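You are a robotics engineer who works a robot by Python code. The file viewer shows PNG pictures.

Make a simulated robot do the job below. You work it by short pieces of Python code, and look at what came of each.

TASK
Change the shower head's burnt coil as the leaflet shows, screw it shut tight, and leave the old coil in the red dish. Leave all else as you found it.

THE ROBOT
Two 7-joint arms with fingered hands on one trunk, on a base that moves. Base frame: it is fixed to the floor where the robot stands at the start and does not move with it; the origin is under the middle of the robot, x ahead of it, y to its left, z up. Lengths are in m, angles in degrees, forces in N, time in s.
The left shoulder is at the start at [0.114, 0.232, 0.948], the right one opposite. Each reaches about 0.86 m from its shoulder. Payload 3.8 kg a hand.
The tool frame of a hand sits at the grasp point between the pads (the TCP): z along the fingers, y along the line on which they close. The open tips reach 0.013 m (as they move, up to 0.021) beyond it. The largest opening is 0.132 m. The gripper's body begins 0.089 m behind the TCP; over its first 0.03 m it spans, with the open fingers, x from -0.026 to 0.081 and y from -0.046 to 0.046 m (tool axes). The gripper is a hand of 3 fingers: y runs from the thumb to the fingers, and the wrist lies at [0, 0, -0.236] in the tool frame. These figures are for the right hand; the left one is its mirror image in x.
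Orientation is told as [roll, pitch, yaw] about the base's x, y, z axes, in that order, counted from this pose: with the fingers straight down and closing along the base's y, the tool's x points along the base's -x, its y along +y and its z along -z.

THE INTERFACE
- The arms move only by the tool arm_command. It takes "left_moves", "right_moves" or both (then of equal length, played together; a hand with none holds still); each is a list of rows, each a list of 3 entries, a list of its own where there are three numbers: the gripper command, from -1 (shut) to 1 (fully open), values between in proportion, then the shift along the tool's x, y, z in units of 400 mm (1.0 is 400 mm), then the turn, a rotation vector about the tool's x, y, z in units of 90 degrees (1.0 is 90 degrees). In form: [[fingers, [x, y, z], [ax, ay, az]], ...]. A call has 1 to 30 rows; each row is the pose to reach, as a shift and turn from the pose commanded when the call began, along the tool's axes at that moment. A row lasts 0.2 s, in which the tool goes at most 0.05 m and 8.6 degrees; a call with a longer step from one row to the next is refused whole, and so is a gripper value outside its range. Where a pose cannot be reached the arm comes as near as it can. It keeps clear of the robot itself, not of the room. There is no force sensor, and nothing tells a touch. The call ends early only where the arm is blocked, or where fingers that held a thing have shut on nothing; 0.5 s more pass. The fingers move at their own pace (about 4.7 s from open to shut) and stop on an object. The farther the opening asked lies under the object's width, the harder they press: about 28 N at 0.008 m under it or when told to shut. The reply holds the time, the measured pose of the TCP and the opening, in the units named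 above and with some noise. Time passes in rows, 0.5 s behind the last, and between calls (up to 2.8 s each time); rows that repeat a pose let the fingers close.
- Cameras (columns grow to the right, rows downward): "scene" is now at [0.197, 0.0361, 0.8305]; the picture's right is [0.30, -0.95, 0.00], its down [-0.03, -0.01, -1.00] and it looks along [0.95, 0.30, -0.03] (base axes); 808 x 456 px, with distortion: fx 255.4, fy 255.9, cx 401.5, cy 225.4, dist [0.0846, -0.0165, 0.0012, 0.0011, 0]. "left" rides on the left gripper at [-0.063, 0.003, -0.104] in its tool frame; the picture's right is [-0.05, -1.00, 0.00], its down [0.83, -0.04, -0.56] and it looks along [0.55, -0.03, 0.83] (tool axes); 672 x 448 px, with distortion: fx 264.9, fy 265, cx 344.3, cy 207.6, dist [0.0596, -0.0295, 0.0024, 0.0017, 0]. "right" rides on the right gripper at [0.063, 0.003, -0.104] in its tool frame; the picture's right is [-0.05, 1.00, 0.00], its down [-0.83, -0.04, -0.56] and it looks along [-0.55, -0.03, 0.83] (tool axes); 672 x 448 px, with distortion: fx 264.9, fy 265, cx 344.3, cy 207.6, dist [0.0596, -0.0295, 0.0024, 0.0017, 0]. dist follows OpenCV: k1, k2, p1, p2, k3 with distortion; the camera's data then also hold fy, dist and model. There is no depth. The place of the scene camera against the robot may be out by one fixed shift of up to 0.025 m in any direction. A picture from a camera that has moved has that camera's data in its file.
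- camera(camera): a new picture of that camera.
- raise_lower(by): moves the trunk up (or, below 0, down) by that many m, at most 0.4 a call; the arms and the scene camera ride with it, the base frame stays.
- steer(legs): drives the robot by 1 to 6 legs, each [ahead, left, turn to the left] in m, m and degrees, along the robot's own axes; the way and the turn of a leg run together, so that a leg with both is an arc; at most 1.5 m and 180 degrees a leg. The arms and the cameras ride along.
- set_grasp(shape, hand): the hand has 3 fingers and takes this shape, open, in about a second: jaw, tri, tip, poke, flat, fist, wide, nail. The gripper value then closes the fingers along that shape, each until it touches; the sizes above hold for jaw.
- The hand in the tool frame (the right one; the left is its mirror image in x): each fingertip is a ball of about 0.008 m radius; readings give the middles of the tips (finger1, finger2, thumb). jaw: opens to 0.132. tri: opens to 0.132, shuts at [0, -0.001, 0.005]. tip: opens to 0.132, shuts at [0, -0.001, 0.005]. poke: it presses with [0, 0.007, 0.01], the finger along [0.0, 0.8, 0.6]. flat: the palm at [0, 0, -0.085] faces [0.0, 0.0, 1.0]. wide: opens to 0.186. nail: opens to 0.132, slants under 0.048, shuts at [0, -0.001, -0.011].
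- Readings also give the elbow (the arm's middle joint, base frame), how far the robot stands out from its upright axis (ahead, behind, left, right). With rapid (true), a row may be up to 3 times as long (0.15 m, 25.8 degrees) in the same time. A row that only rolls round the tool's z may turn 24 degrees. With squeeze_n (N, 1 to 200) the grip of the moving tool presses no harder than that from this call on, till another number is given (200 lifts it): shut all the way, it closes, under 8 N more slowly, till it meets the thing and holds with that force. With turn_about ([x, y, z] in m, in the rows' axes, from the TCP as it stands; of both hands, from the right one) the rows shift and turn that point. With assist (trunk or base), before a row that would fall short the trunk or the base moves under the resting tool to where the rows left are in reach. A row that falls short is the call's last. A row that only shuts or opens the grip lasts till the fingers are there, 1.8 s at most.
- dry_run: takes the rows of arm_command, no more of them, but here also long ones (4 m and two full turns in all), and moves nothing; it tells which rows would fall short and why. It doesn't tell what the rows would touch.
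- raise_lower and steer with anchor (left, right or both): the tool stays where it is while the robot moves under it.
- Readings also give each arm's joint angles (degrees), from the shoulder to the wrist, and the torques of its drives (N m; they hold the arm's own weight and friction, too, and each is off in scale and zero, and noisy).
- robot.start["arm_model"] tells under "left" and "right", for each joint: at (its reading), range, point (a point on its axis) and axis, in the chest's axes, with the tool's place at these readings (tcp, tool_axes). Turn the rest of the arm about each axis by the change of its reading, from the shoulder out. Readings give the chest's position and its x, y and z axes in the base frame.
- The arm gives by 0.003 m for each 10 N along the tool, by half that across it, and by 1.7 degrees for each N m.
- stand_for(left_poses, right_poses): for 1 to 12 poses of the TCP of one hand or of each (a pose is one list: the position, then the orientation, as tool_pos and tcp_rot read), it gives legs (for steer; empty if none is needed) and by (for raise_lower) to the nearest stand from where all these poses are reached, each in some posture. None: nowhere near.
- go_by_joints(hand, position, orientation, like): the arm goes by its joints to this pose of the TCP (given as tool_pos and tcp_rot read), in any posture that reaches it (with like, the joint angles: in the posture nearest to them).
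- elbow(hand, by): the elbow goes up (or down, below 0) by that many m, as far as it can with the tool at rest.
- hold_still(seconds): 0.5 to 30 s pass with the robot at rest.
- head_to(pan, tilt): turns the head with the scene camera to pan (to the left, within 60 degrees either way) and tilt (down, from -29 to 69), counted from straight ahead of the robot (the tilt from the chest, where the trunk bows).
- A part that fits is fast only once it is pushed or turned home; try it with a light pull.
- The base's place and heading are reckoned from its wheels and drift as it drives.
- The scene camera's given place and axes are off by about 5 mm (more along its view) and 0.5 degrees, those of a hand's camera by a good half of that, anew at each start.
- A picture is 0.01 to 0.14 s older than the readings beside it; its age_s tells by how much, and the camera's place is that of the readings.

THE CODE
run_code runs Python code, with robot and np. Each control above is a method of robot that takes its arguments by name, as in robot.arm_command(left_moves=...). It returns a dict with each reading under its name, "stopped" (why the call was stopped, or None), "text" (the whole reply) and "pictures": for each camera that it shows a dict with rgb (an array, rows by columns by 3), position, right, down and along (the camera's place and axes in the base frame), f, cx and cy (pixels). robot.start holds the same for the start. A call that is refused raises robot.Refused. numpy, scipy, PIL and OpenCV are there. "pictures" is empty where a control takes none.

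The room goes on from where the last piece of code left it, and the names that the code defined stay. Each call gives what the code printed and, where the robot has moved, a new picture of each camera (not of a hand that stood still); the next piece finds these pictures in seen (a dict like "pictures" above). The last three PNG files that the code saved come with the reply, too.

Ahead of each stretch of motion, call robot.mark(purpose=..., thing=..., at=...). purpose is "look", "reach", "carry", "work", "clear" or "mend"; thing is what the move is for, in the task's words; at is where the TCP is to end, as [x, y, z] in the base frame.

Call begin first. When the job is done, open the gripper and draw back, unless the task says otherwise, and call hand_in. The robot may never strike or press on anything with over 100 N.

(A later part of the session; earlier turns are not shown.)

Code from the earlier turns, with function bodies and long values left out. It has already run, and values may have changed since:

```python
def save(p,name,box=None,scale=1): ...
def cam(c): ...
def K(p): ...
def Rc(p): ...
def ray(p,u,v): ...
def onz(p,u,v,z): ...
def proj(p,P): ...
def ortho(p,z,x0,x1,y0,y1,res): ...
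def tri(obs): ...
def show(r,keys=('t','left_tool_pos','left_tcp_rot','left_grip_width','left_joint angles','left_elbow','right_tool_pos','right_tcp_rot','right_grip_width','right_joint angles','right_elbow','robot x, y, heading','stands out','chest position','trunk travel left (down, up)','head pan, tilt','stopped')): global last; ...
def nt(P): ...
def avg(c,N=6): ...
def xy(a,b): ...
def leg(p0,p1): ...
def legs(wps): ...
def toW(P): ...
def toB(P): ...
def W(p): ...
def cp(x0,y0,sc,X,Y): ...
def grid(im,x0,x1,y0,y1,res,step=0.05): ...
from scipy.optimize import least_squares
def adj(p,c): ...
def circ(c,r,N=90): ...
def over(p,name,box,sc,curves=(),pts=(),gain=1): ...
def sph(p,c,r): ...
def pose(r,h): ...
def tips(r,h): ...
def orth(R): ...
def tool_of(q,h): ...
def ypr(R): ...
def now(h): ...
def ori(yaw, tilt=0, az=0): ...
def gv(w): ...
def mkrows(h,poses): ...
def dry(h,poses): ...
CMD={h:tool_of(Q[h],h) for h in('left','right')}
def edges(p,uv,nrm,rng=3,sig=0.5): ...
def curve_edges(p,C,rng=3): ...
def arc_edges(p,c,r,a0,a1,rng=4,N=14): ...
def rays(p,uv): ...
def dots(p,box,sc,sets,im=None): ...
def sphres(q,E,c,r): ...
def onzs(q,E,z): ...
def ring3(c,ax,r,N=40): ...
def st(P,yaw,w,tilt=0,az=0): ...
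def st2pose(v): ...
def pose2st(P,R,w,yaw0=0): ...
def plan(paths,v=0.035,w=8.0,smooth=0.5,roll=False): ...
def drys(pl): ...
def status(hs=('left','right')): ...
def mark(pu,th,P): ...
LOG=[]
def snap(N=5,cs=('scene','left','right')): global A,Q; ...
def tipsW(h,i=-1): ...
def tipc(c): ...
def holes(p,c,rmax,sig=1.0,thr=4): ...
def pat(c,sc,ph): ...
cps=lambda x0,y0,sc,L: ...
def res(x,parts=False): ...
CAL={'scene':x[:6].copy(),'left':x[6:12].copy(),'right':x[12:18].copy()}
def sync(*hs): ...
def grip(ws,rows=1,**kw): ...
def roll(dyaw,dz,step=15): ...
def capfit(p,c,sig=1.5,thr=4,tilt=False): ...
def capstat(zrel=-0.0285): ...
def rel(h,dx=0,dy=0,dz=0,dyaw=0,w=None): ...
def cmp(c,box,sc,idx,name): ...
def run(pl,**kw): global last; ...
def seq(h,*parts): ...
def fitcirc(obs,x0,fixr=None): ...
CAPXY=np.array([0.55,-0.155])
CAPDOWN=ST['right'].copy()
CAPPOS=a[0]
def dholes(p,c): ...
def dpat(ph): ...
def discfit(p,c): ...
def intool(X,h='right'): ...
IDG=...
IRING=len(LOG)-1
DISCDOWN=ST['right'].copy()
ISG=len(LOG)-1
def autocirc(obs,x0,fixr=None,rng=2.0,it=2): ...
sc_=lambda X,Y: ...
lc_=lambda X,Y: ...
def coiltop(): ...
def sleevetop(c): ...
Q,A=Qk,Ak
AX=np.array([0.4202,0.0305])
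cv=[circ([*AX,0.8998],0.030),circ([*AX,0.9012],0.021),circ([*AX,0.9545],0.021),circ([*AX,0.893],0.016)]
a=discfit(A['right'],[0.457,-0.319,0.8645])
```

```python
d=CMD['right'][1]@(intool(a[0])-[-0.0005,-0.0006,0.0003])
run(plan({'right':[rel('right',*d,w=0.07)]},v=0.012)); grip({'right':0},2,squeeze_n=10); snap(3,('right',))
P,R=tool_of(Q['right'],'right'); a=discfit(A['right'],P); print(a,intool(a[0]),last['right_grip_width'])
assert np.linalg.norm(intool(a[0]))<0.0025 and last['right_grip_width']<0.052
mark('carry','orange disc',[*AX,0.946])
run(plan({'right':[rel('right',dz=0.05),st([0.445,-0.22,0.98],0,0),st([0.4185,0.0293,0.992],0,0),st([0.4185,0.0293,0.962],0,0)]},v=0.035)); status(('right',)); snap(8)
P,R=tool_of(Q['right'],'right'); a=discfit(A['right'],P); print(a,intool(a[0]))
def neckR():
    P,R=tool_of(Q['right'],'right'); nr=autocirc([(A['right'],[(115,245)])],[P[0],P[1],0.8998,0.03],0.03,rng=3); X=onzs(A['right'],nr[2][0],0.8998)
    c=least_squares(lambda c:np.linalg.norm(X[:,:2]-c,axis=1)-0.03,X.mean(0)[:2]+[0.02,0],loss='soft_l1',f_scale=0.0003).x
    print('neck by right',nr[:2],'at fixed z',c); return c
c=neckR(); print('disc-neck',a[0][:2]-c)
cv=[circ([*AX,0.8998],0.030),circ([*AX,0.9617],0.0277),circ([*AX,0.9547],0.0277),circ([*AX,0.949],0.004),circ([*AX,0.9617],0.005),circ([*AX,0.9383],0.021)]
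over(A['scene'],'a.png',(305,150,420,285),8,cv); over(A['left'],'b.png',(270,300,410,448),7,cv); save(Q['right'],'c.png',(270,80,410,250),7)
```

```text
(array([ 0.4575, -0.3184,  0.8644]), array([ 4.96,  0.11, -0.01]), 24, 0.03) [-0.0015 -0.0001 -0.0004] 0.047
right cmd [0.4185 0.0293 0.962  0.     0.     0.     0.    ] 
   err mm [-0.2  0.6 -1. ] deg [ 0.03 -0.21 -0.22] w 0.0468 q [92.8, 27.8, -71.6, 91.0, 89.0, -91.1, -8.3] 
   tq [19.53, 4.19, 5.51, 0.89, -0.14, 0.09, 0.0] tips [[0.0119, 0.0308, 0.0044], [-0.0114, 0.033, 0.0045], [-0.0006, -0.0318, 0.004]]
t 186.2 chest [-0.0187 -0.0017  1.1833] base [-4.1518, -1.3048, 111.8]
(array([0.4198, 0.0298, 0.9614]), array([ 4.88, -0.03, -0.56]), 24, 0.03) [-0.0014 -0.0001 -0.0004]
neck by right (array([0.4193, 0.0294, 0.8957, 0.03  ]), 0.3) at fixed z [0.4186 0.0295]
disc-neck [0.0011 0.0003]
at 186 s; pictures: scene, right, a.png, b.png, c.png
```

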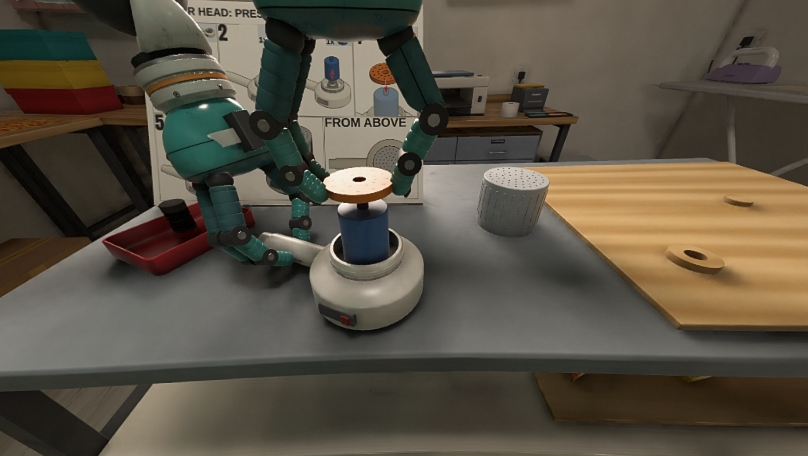

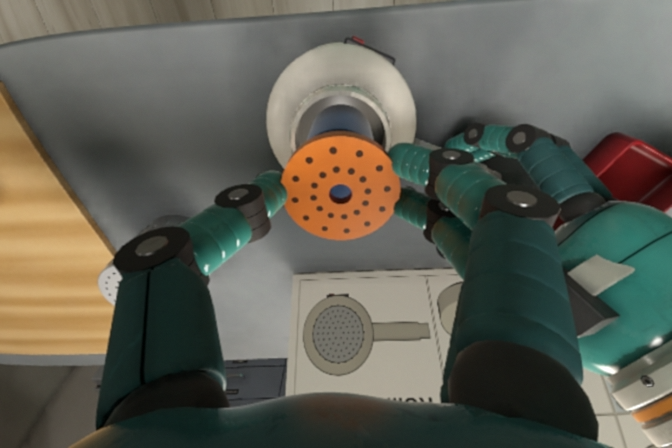

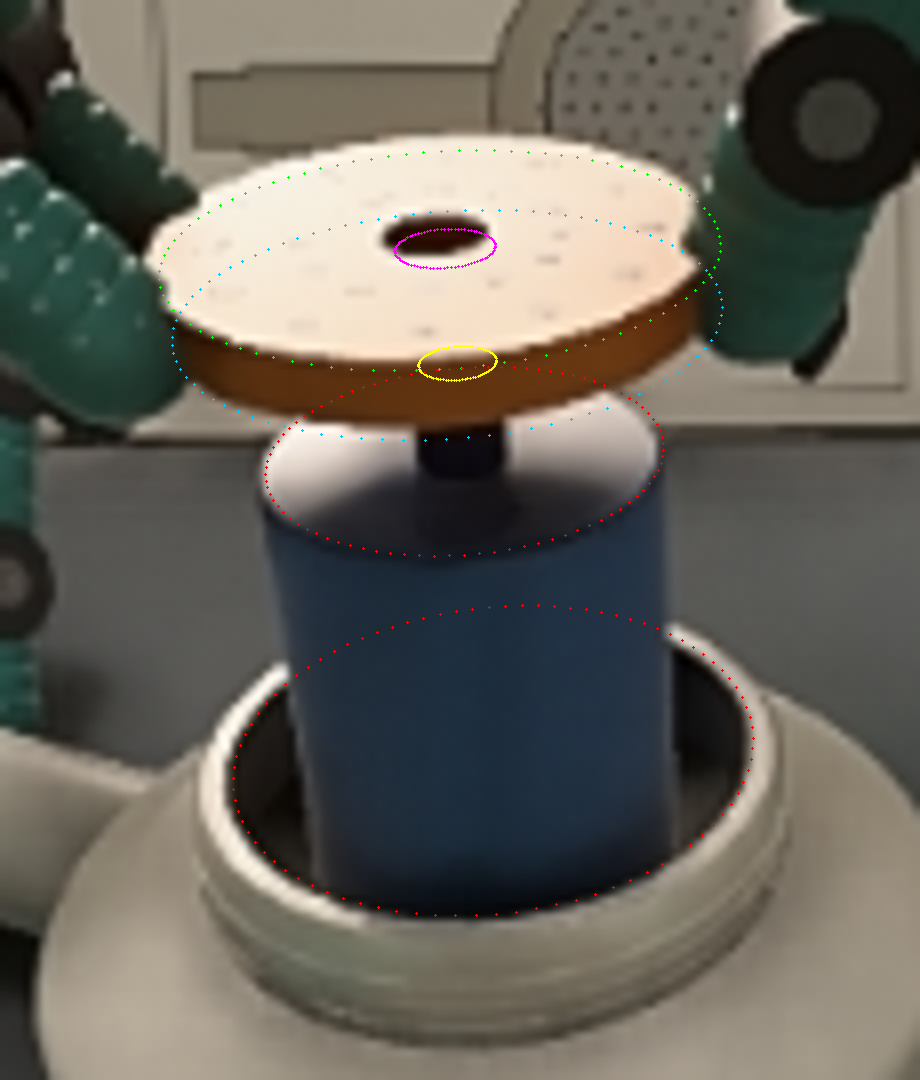

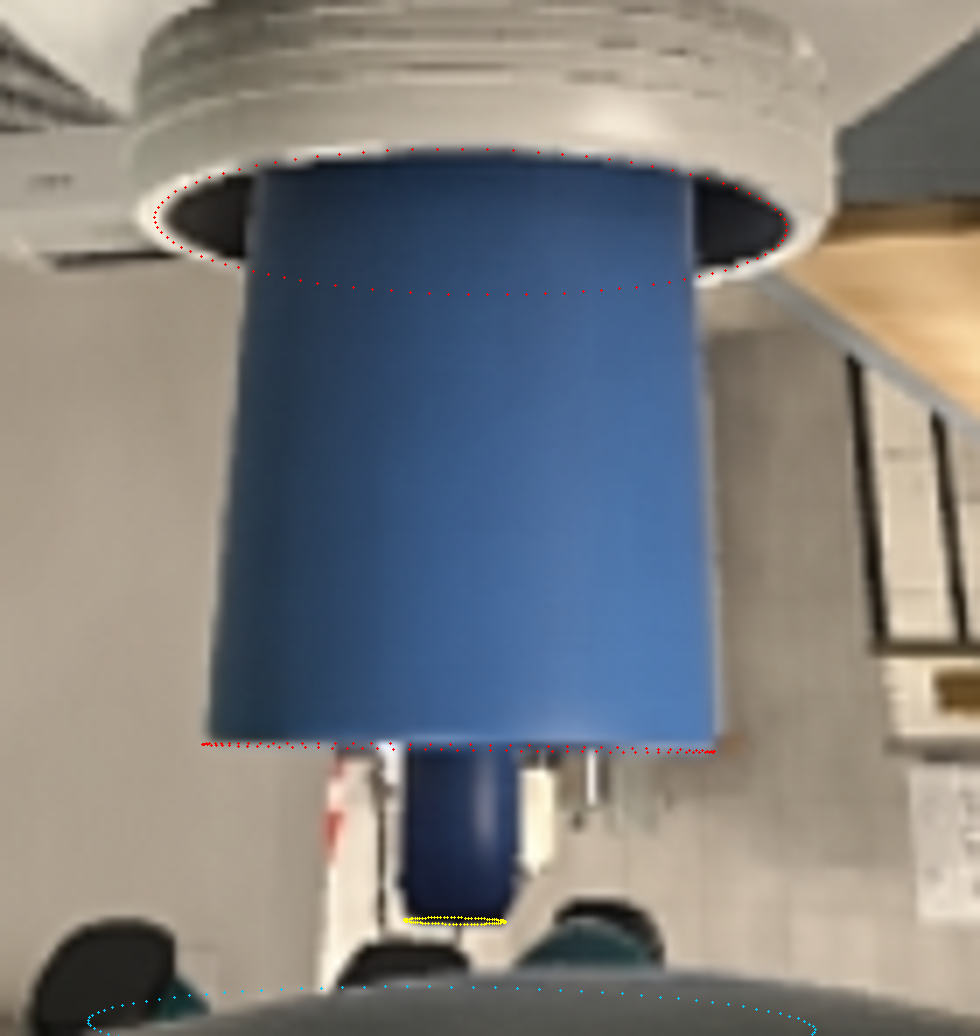

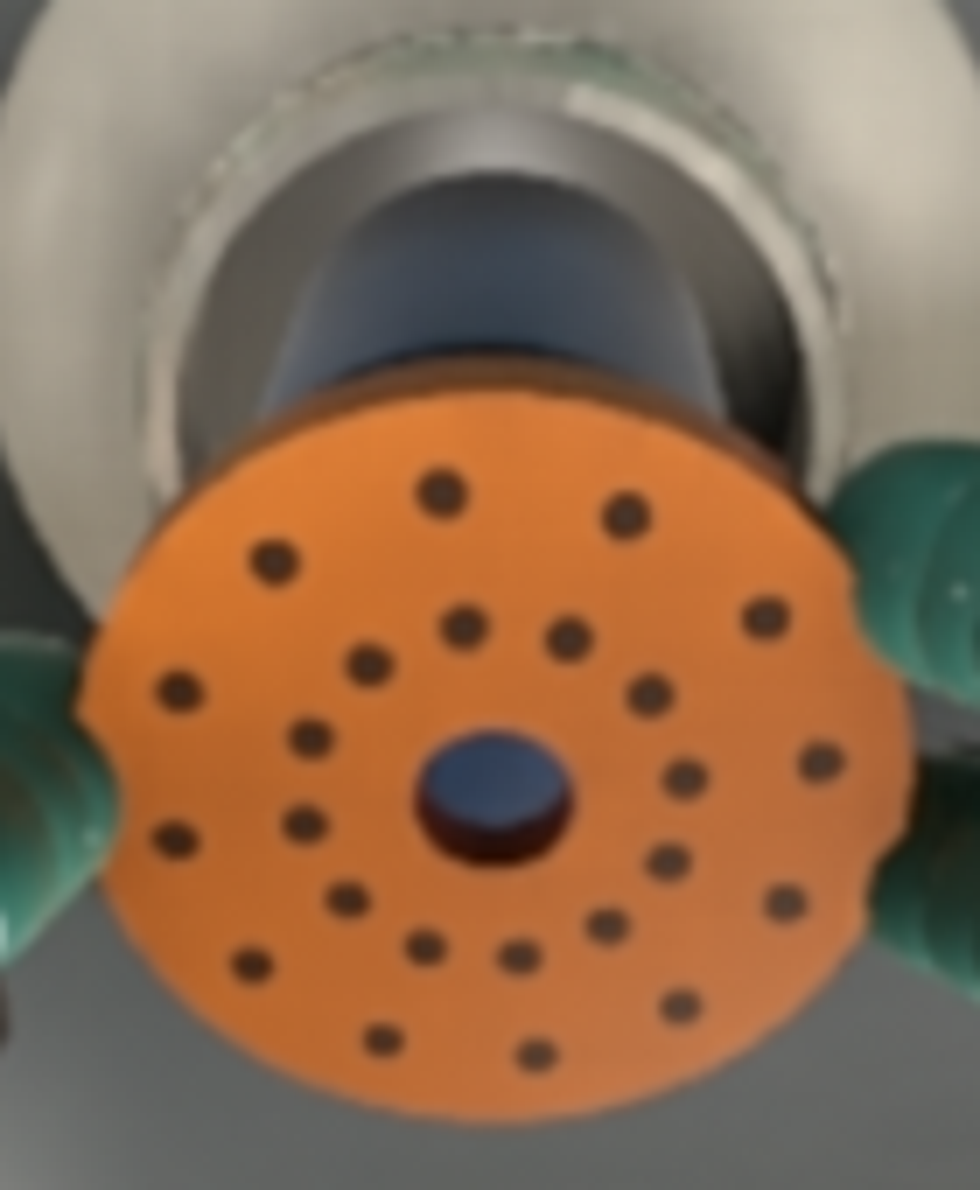

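```python
Qk,Ak=Q,A
def slbot():
    P,R=tool_of(Q['right'],'right'); a_=np.radians(np.linspace(125,235,16))
    E=curve_edges(A['right'],np.array([0.419,0.0298,0.8855])+0.0213*np.stack([np.cos(a_),np.sin(a_),0*a_],1),4); X=onzs(A['right'],E,0.8855)
    return least_squares(lambda c:np.linalg.norm(X[:,:2]-c,axis=1)-0.0213,[0.419,0.03],loss='soft_l1',f_scale=0.0003).x
for i,z in((IDG-1,0.9453),(IDG,0.946),(len(LOG)-1,0.9614)):
    Q=LOG[i][0]; A={k:adj(Q[k],CAL[k]) for k in Q}
    a=discfit(A['right'],[0.4195,0.03,z]); c=neckR(); sb=slbot(); print(i,a[0],'disc-neck',a[0][:2]-c,'disc-sleeve',a[0][:2]-sb)
Q,A=Qk,Ak
```

```text
neck by right (array([0.4206, 0.0306, 0.8941, 0.03  ]), 0.19) at fixed z [0.4197 0.0307]
14 [0.4196 0.0303 0.9453] disc-neck [-0.0002 -0.0003] disc-sleeve [-0.0006 -0.0007]
neck by right (array([0.4192, 0.0295, 0.8995, 0.03  ]), 0.2) at fixed z [0.4192 0.0295]
15 [0.4192 0.0311 0.9466] disc-neck [0.     0.0016] disc-sleeve [-0.0005  0.0001]
neck by right (array([0.4193, 0.0294, 0.8957, 0.03  ]), 0.3) at fixed z [0.4186 0.0295]
47 [0.4198 0.0298 0.9614] disc-neck [0.0011 0.0003] disc-sleeve [0.0015 0.0003]
at 186 s; pictures: none, as the robot has not moved
```

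```python
run({'right':np.array([rel('right',-0.0015,-0.0007,z) for z in(-0.002,-0.005,-0.0075,-0.0095)])}); status(('right',)); snap()
P,R=tool_of(Q['right'],'right'); a=discfit(A['right'],P); print(a,intool(a[0]),a[0][:2]-neckR(),a[0][:2]-slbot())
save(Q['scene'],'a.png',(305,150,420,255),8); save(Q['left'],'b.png',(270,370,410,448),8); save(Q['right'],'c.png',(300,160,380,230),9)
```

```text
right cmd [0.417  0.0286 0.9525 0.     0.     0.     0.    ] 
   err mm [0.3 0.6 0.3] deg [ 0.08 -0.13 -0.24] w 0.0468 q [91.9, 27.7, -72.0, 91.4, 88.1, -90.4, -8.2] 
   tq [19.21, 4.75, 5.3, 1.46, -0.12, 0.1, 0.06] tips [[0.0119, 0.0308, 0.0044], [-0.0114, 0.033, 0.0045], [-0.0006, -0.0318, 0.004]]
t 187.3 chest [-0.0187 -0.0017  1.1833] base [-4.1518, -1.3048, 111.8]
neck by right (array([0.419 , 0.0296, 0.8995, 0.03  ]), 0.18) at fixed z [0.4189 0.0296]
(array([0.4188, 0.0291, 0.9532]), array([ 4.92, -0.06, -0.61]), 24, 0.04) [-0.0014 -0.0001 -0.0004] [-0.0001 -0.0005] [-0.0003 -0.0008]
at 187 s; pictures: scene, right, a.png, b.png, c.png
```

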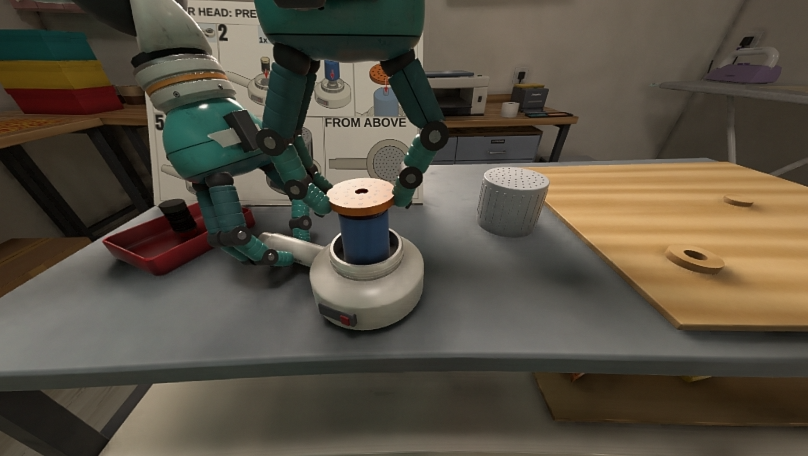

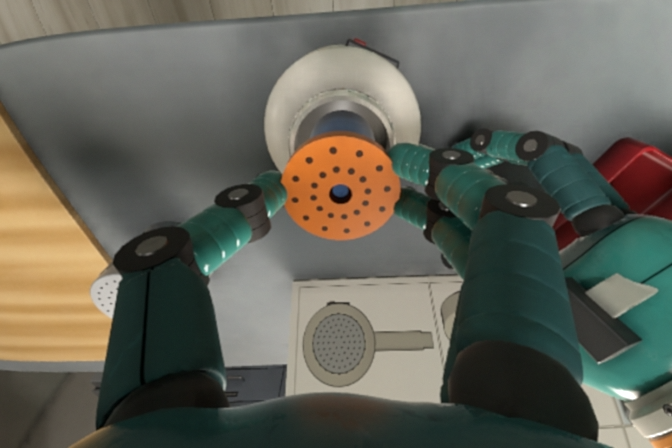

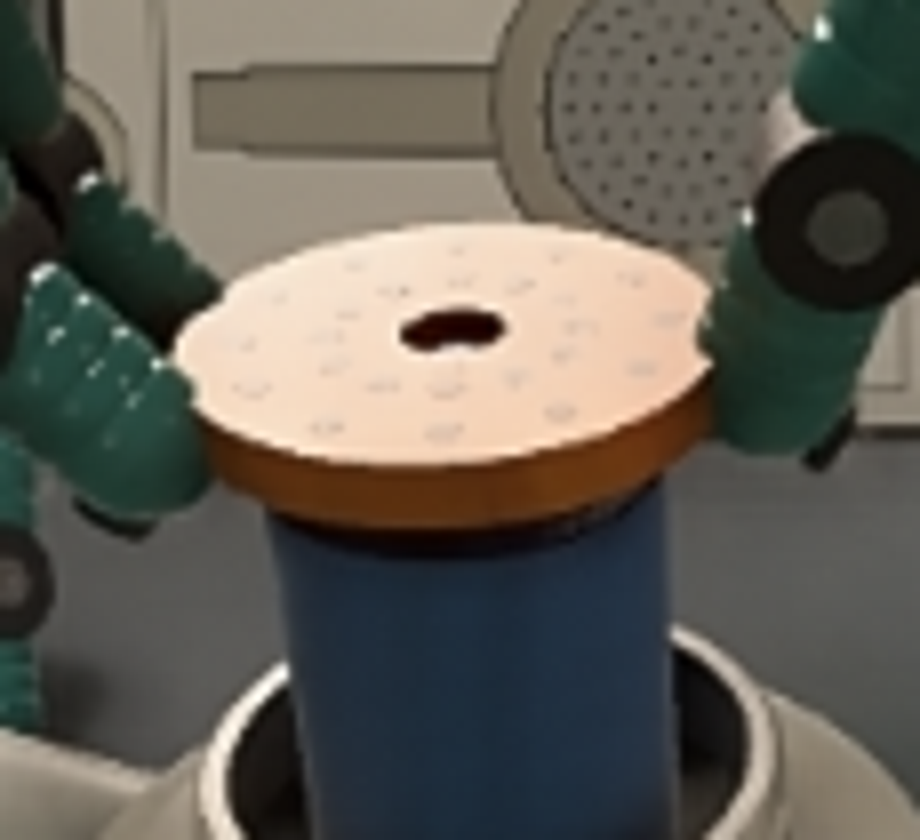

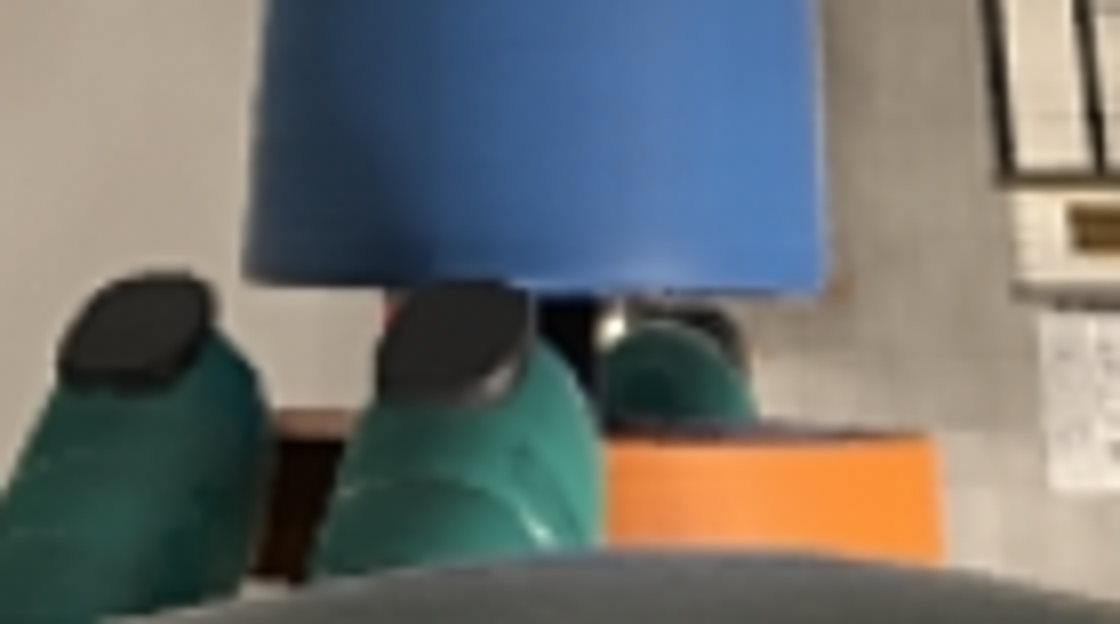

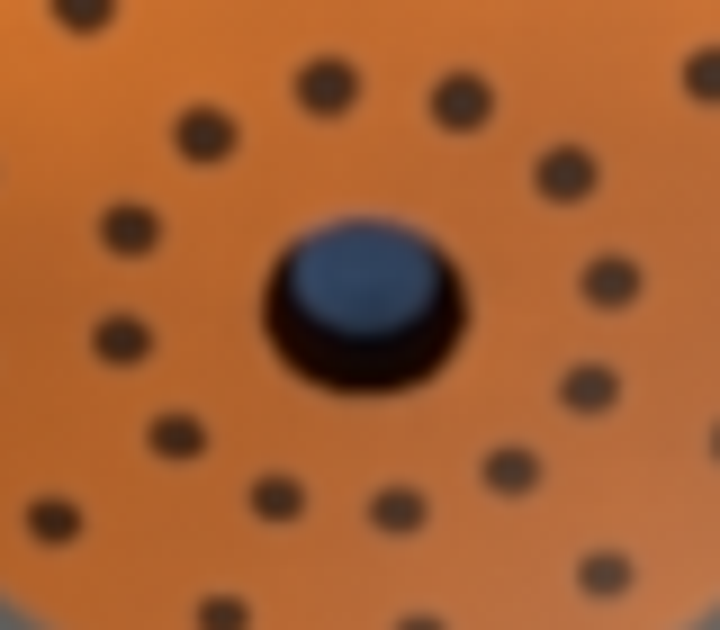

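```python
run({'right':np.array([rel('right',0,0,z) for z in(-0.003,-0.006,-0.0085,-0.0103)])}); status(('right',)); snap()
P,R=tool_of(Q['right'],'right'); a=discfit(A['right'],P); print(a,intool(a[0]))
cmp('scene',(315,170,410,240),8,(IDG-1,-1),'a.png'); cmp('left',(270,370,410,448),6,(IDG-1,-1),'b.png')
```

```text
right cmd [0.417  0.0286 0.9422 0.     0.     0.     0.    ] 
   err mm [0.3 0.6 2.2] deg [ 0.06  0.07 -0.17] w 0.0468 q [91.8, 27.8, -73.5, 91.5, 88.0, -88.7, -8.1] 
   tq [15.91, 4.31, 3.59, 1.55, 0.17, -0.14, 0.07] tips [[0.0128, 0.0299, 0.0055], [-0.0114, 0.033, 0.0045], [-0.0006, -0.0318, 0.004]]
t 188.4 chest [-0.018  -0.0028  1.1827] base [-4.1518, -1.3048, 111.8]
(array([0.4188, 0.0291, 0.9456]), array([ 4.88,  0.27, -0.43]), 24, 0.03) [-0.0015 -0.0001 -0.0012]
at 188 s; pictures: scene, right, a.png, b.png
```

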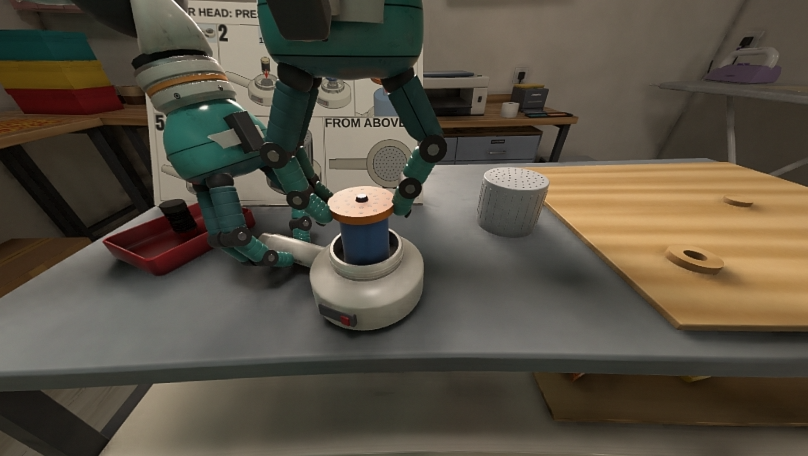

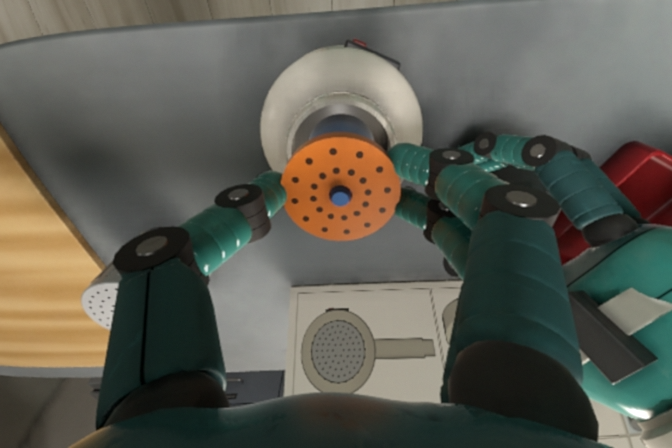

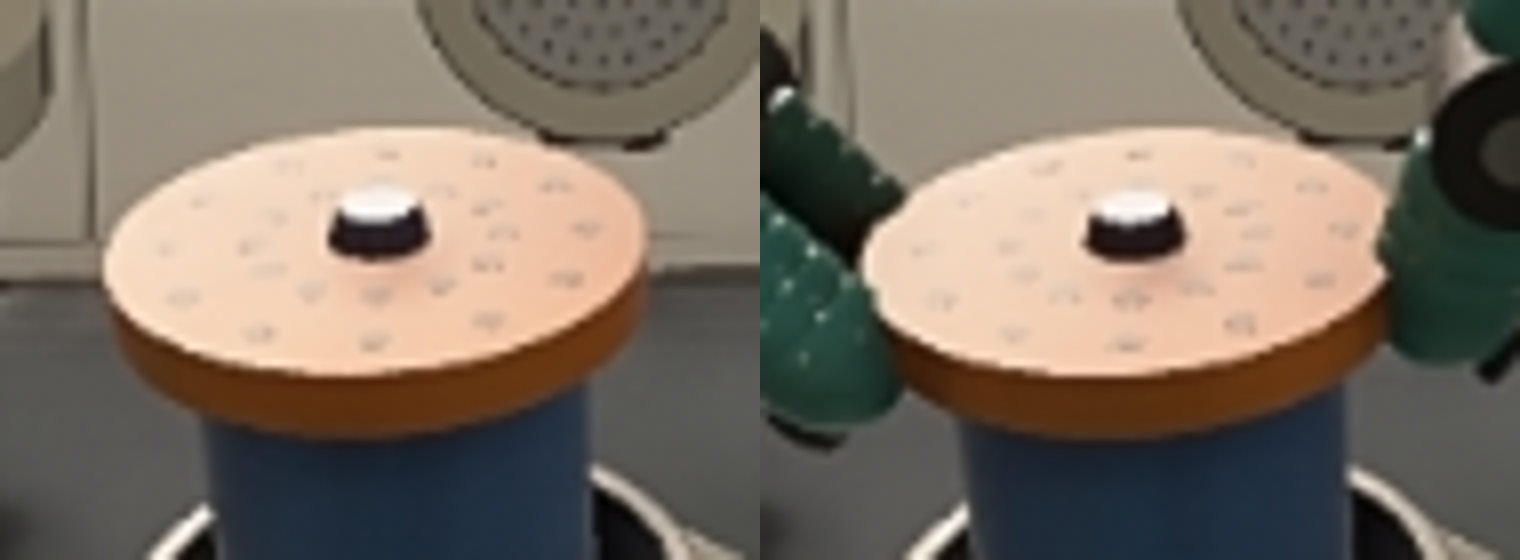

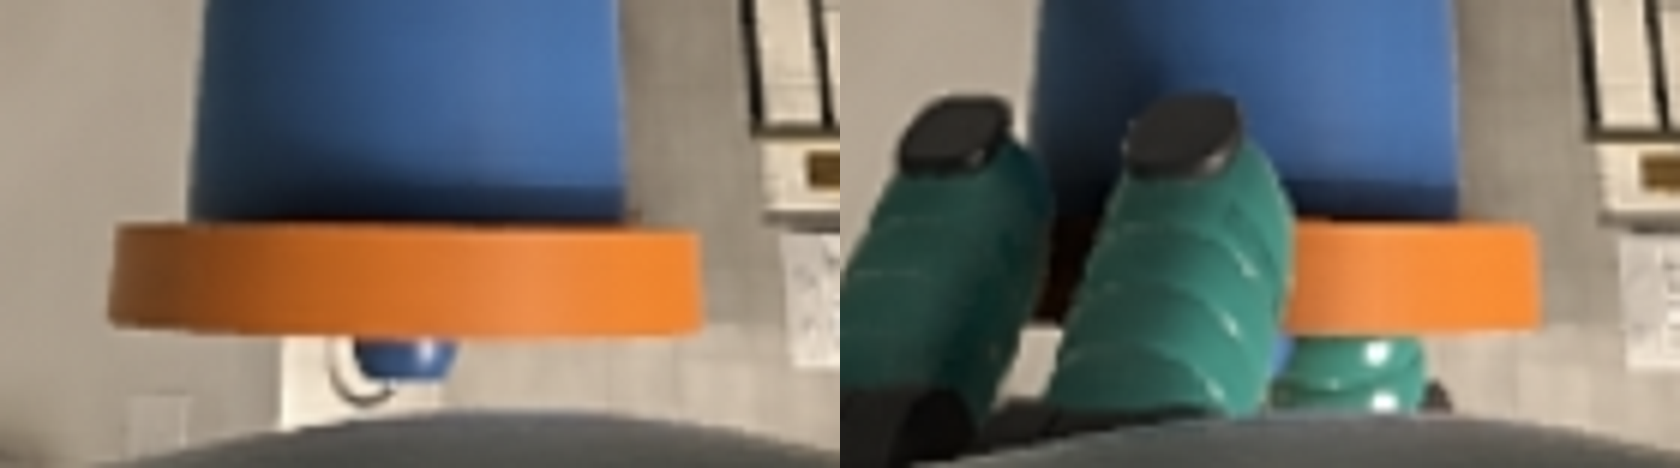

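```python
run({'right':np.array([rel('right',dz=0.0018),rel('right',dz=0.0018,w=0.078)])}); print(last['right_grip_width'])
assert last['right_grip_width']>0.068
mark('reach','shower head cap',CAPDOWN)
pl=plan({'right':[rel('right',dz=0.04,w=0.085),st([0.49,-0.07,0.99],45,0.1),st([*CAPXY,0.96],92,0.108),st([*CAPXY,0.935],95,0.108)]},v=0.03); print(drys(pl).split('\n')[0])
run(pl); status(('right',)); snap(); IDISC2=len(LOG)-1
a=capfit(A['right'],CAPPOS,tilt=True); print(a,intool(a[0]))
cmp('scene',(305,170,420,290),7,(IDG-1,-1),'a.png'); cmp('left',(270,300,410,448),6,(IDG-1,-1),'b.png')
```

```text
0.0767
every row is in reach
right cmd [ 0.55  -0.155  0.935 95.     0.     0.     0.108] 
   err mm [-1.  -0.9 -0.6] deg [-0.01 -0.11 -0.44] w 0.1071 q [85.6, 43.0, -70.3, 73.0, 87.5, -88.8, -137.9] 
   tq [20.88, 6.07, 4.85, 1.59, -0.17, 0.07, 0.07] tips [[0.0113, 0.0609, 0.0059], [-0.0126, 0.0611, 0.0063], [-0.0001, -0.0629, 0.0031]]
t 193.4 chest [-0.0186 -0.0021  1.1832] base [-4.1518, -1.3048, 111.8]
(array([ 0.5495, -0.1561,  0.9088]), 40.2, array([0.1 , 0.35]), 64, 0.04) [ 0.     -0.0005  0.0256]
at 193 s; pictures: scene, right, a.png, b.png
```

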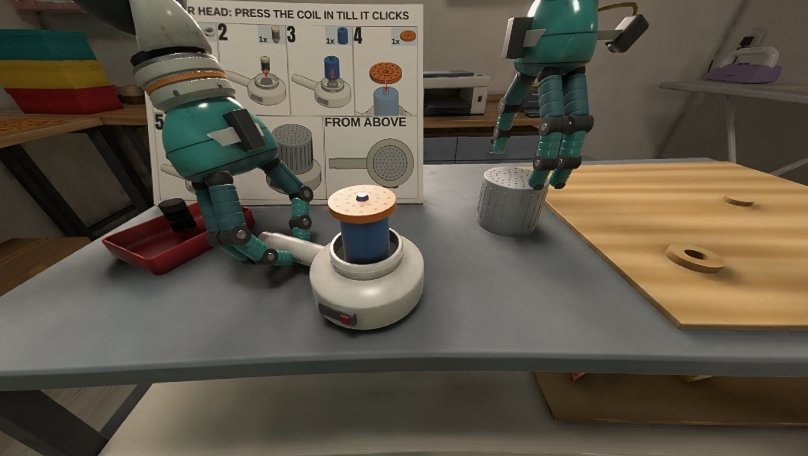

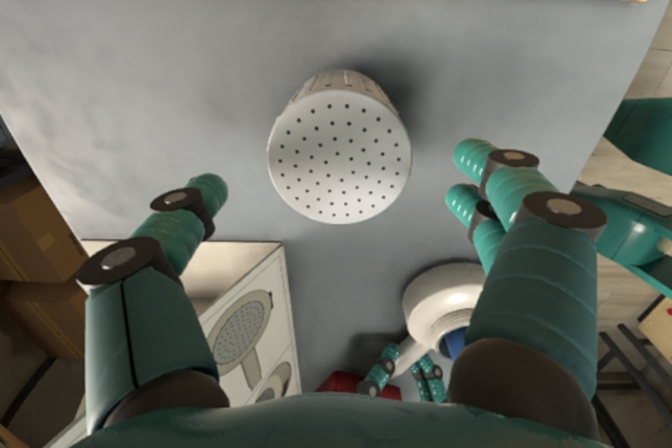

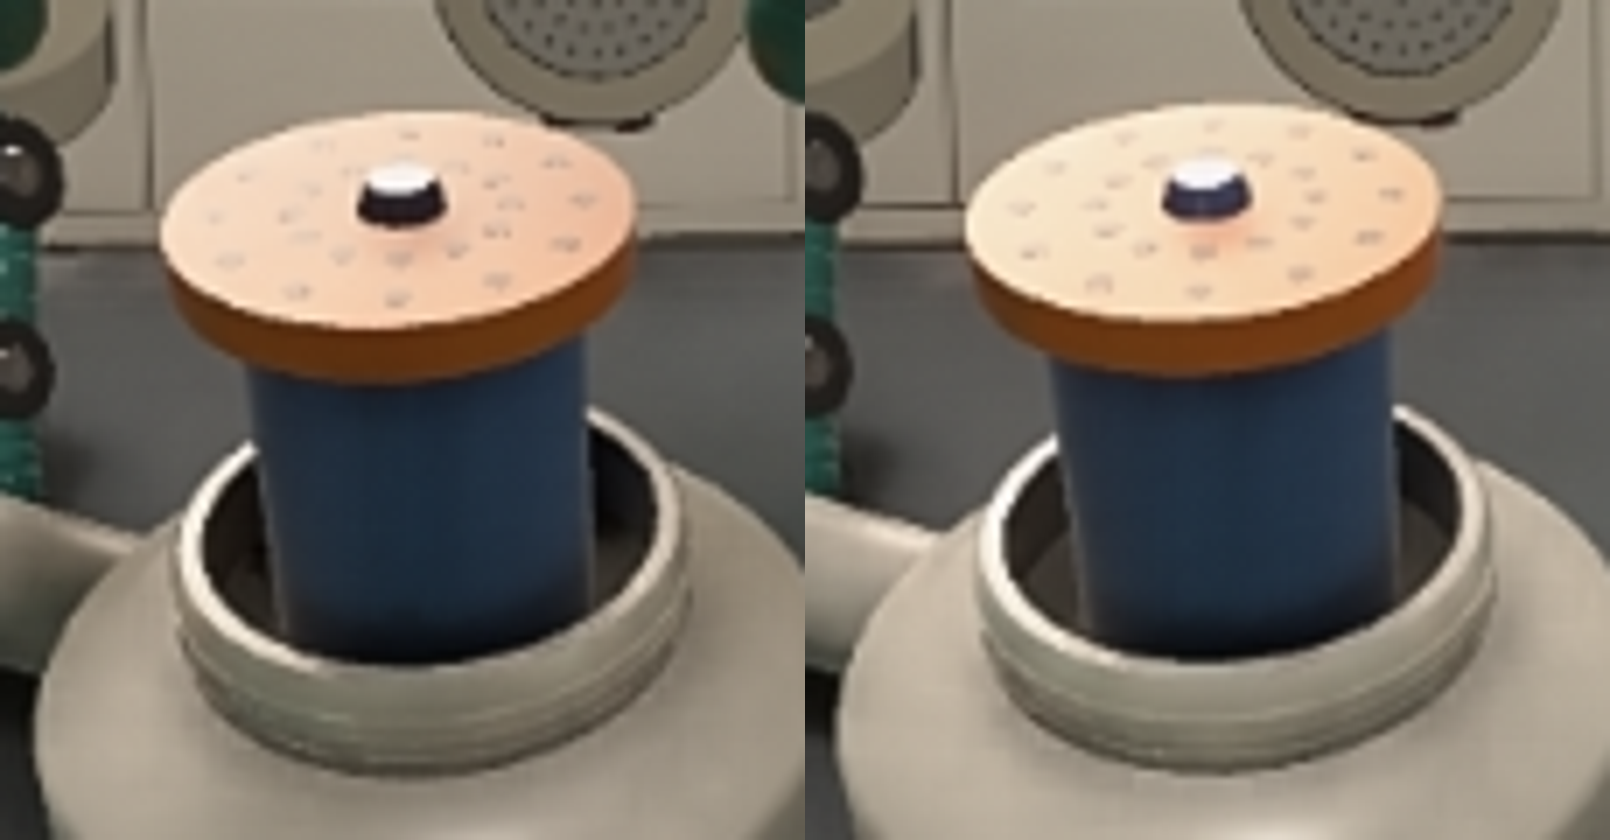

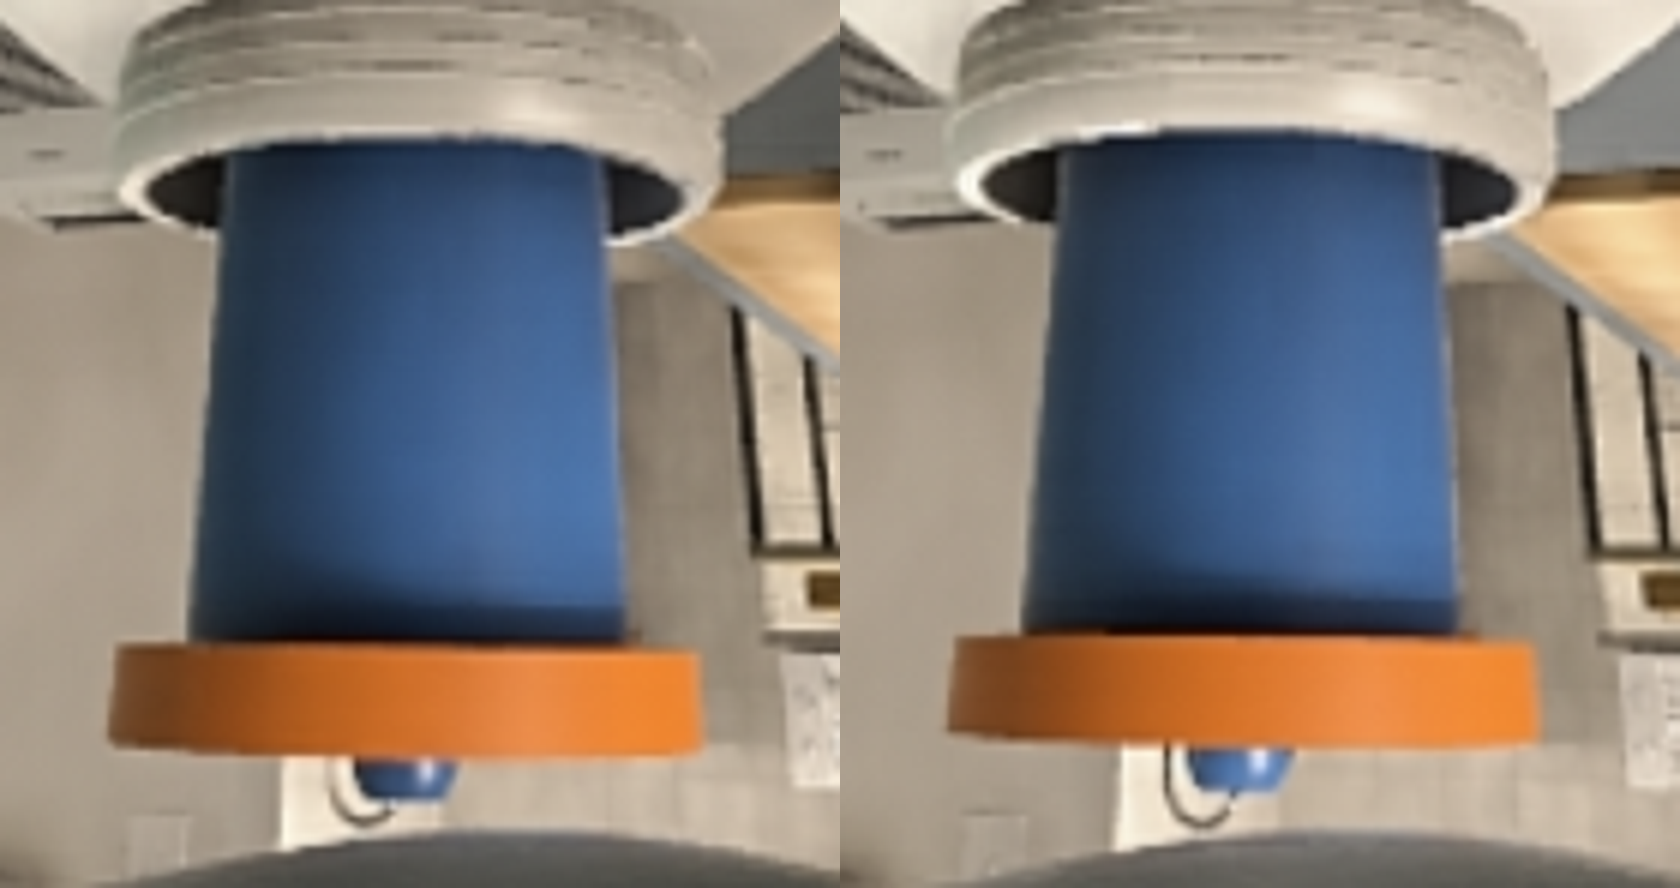

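```python
d=CMD['right'][1]@(intool(a[0])-[0.0002,-0.0012,-0.0272])
run(plan({'right':[rel('right',*d,w=0.098)]},v=0.016)); grip({'right':0},2,squeeze_n=200); snap(3,('right',))
P,R=tool_of(Q['right'],'right'); a=capfit(A['right'],P+R@[0,-0.0015,-0.027],tilt=True); print(a,intool(a[0]),last['right_grip_width'])
assert last['right_grip_width']<0.075
mark('carry','shower head cap',[*AX,0.937])
pl=plan({'right':[rel('right',dz=0.06),st([0.50,-0.10,1.01],115,0),st([0.419,0.029,1.022],150,0),st([0.419,0.029,1.003],150,0)]},v=0.03); print(drys(pl).split('\n')[0])
run(pl); status(('right',)); snap()
P,R=tool_of(Q['right'],'right'); a=capfit(A['right'],P+R@[0,-0.0015,-0.027],tilt=True); print(a,intool(a[0]))
AX=np.array([0.4206,0.0305])
cv=[circ([*AX,0.8998],0.030),circ([*AX,0.9585],0.04),circ([*AX,1.0305],0.04),circ([*AX,0.9453],0.0277)]
over(A['scene'],'a.png',(270,50,440,290),5,cv); over(A['left'],'b.png',(250,300,430,448),6,cv); over(A['right'],'c.png',(220,20,460,300),4,cv+[circ([*AX,0.875],0.055)]);
```

```text
(array([ 0.5519, -0.1549,  0.9094]), 40.4, array([0.2 , 0.25]), 60, 0.04) [ 0.0004 -0.0024 -0.0276] 0.0693
every row is in reach
right cmd [  0.419   0.029   1.003 150.      0.      0.      0.   ] 
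   err mm [ 0.5 -0.9  0.8] deg [ 0.   -0.04 -0.04] w 0.0691 q [96.3, 29.1, -68.9, 91.0, 92.6, -94.2, -158.2] 
   tq [19.59, 4.78, 5.57, 0.22, -0.13, 0.07, 0.01] tips [[0.0121, 0.0421, 0.005], [-0.0118, 0.0406, 0.0046], [-0.0002, -0.0462, 0.0037]]
t 200.3 chest [-0.0185 -0.0021  1.1831] base [-4.1518, -1.3048, 111.8]
(array([0.421 , 0.0299, 1.0315]), 35.3, array([0.24, 0.56]), 60, 0.03) [ 0.0004 -0.0023 -0.0277]
at 200 s; pictures: scene, right, a.png, b.png, c.png
```

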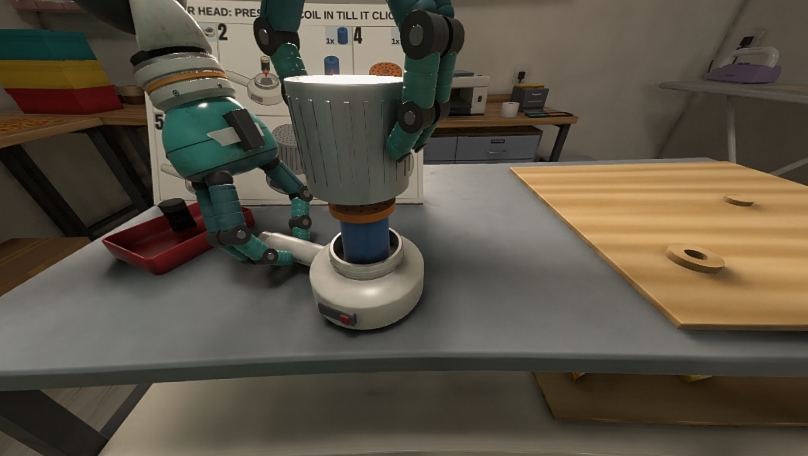

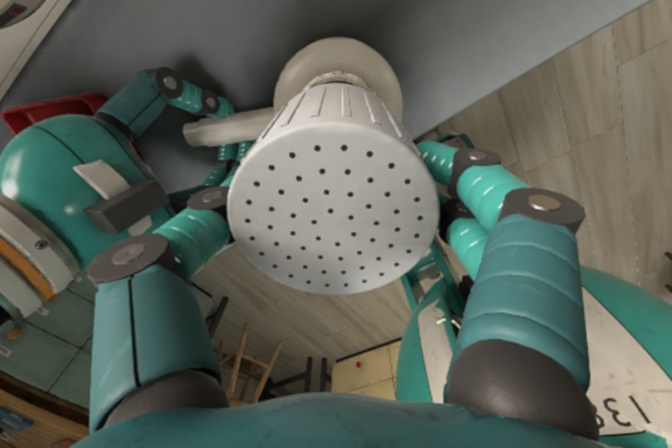

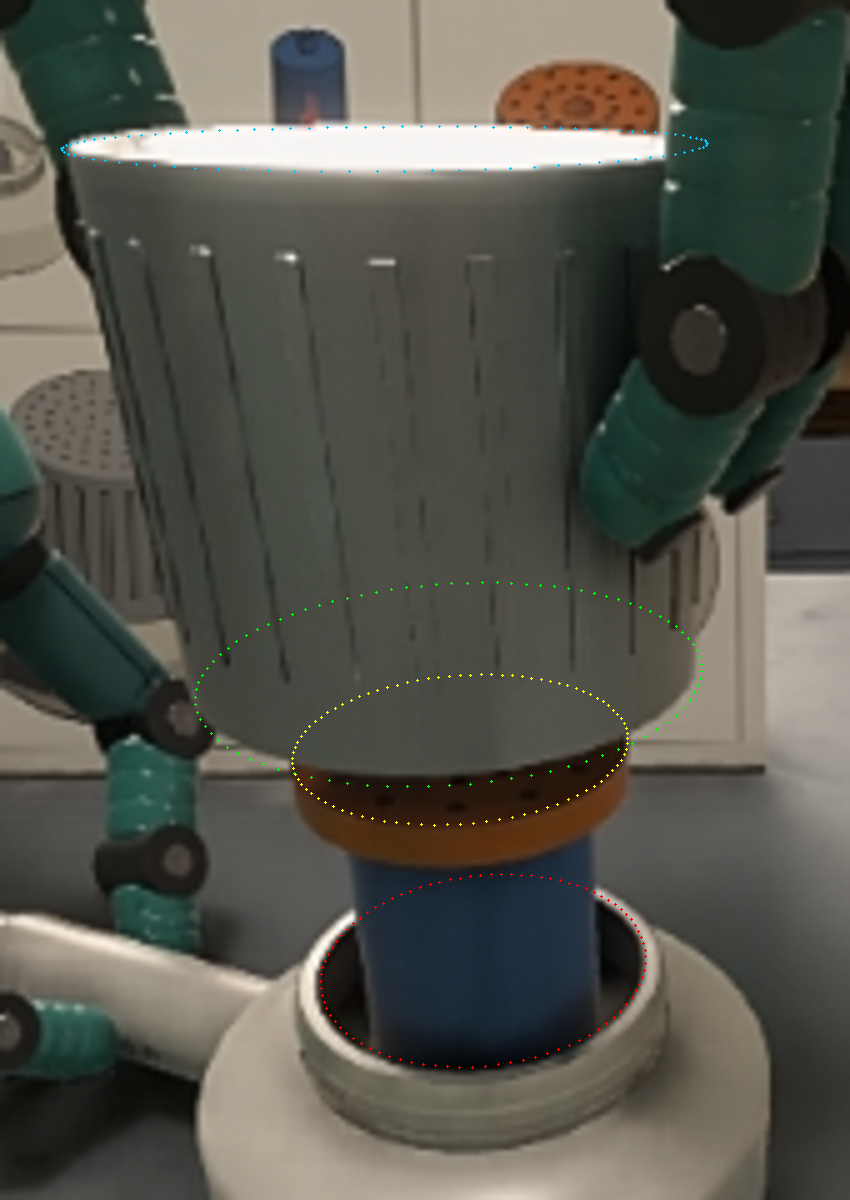

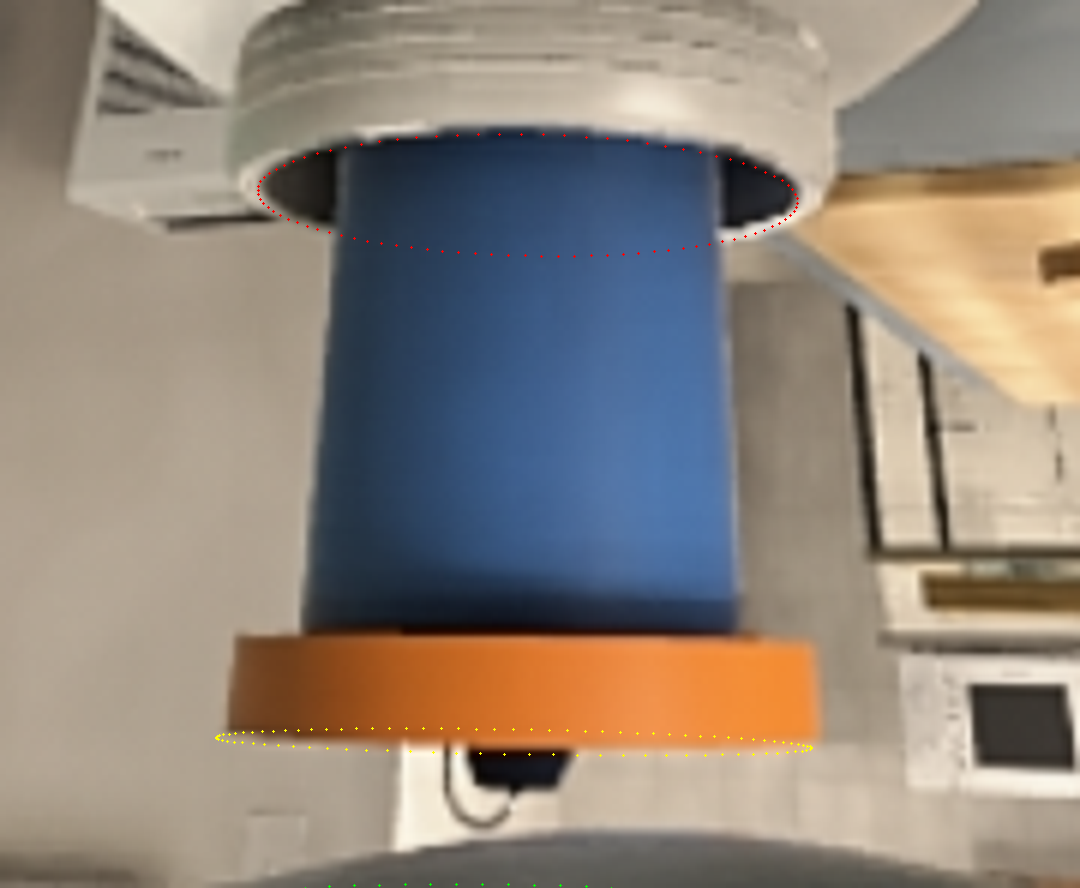

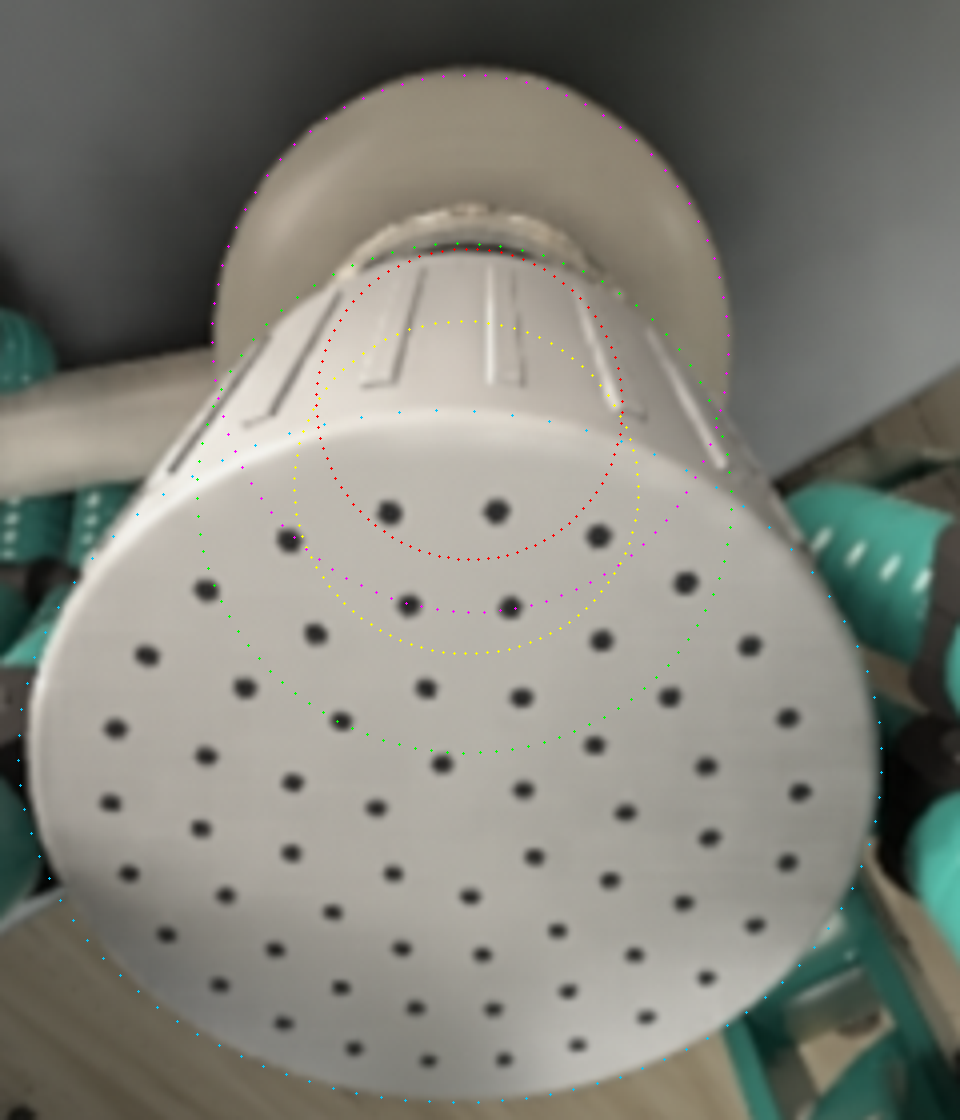

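```python
run(plan({'right':[st([0.419,0.0286,0.948],150,0)]},v=0.013)); status(('right',)); snap(); capstat(-0.0277)
cv=[circ([*AX,0.8998],0.0335),circ([*AX,0.9045],0.04),circ([*AX,0.94],0.04),circ([*AX,0.875],0.055)]
over(A['scene'],'a.png',(290,140,440,340),6,cv); over(A['left'],'b.png',(250,260,430,448),6,cv);
```

```text
right cmd [  0.419    0.0286   0.948  150.       0.       0.       0.    ] 
   err mm [ 1.6 -1.2  0. ] deg [-0.04  0.08 -0.03] w 0.0691 q [91.5, 27.5, -72.0, 91.0, 87.6, -90.2, -158.3] 
   tq [19.38, 4.35, 5.22, 1.06, -0.17, 0.09, 0.02] tips [[0.0121, 0.0421, 0.005], [-0.0118, 0.0406, 0.0046], [-0.0002, -0.0462, 0.0037]]
t 202.1 chest [-0.0185 -0.0022  1.1831] base [-4.1518, -1.3048, 111.8]
cap by right (array([0.4221, 0.0292, 0.9757]), 35.3, array([0.24, 0.44]), 60, 0.03) in tool [ 0.0004 -0.0023 -0.0277]
cap by scene (array([0.4332, 0.028 , 0.9741]), 34.2, array([ 0., -0.]), 47, 0.68)
at 202 s; pictures: scene, right, a.png, b.png
```

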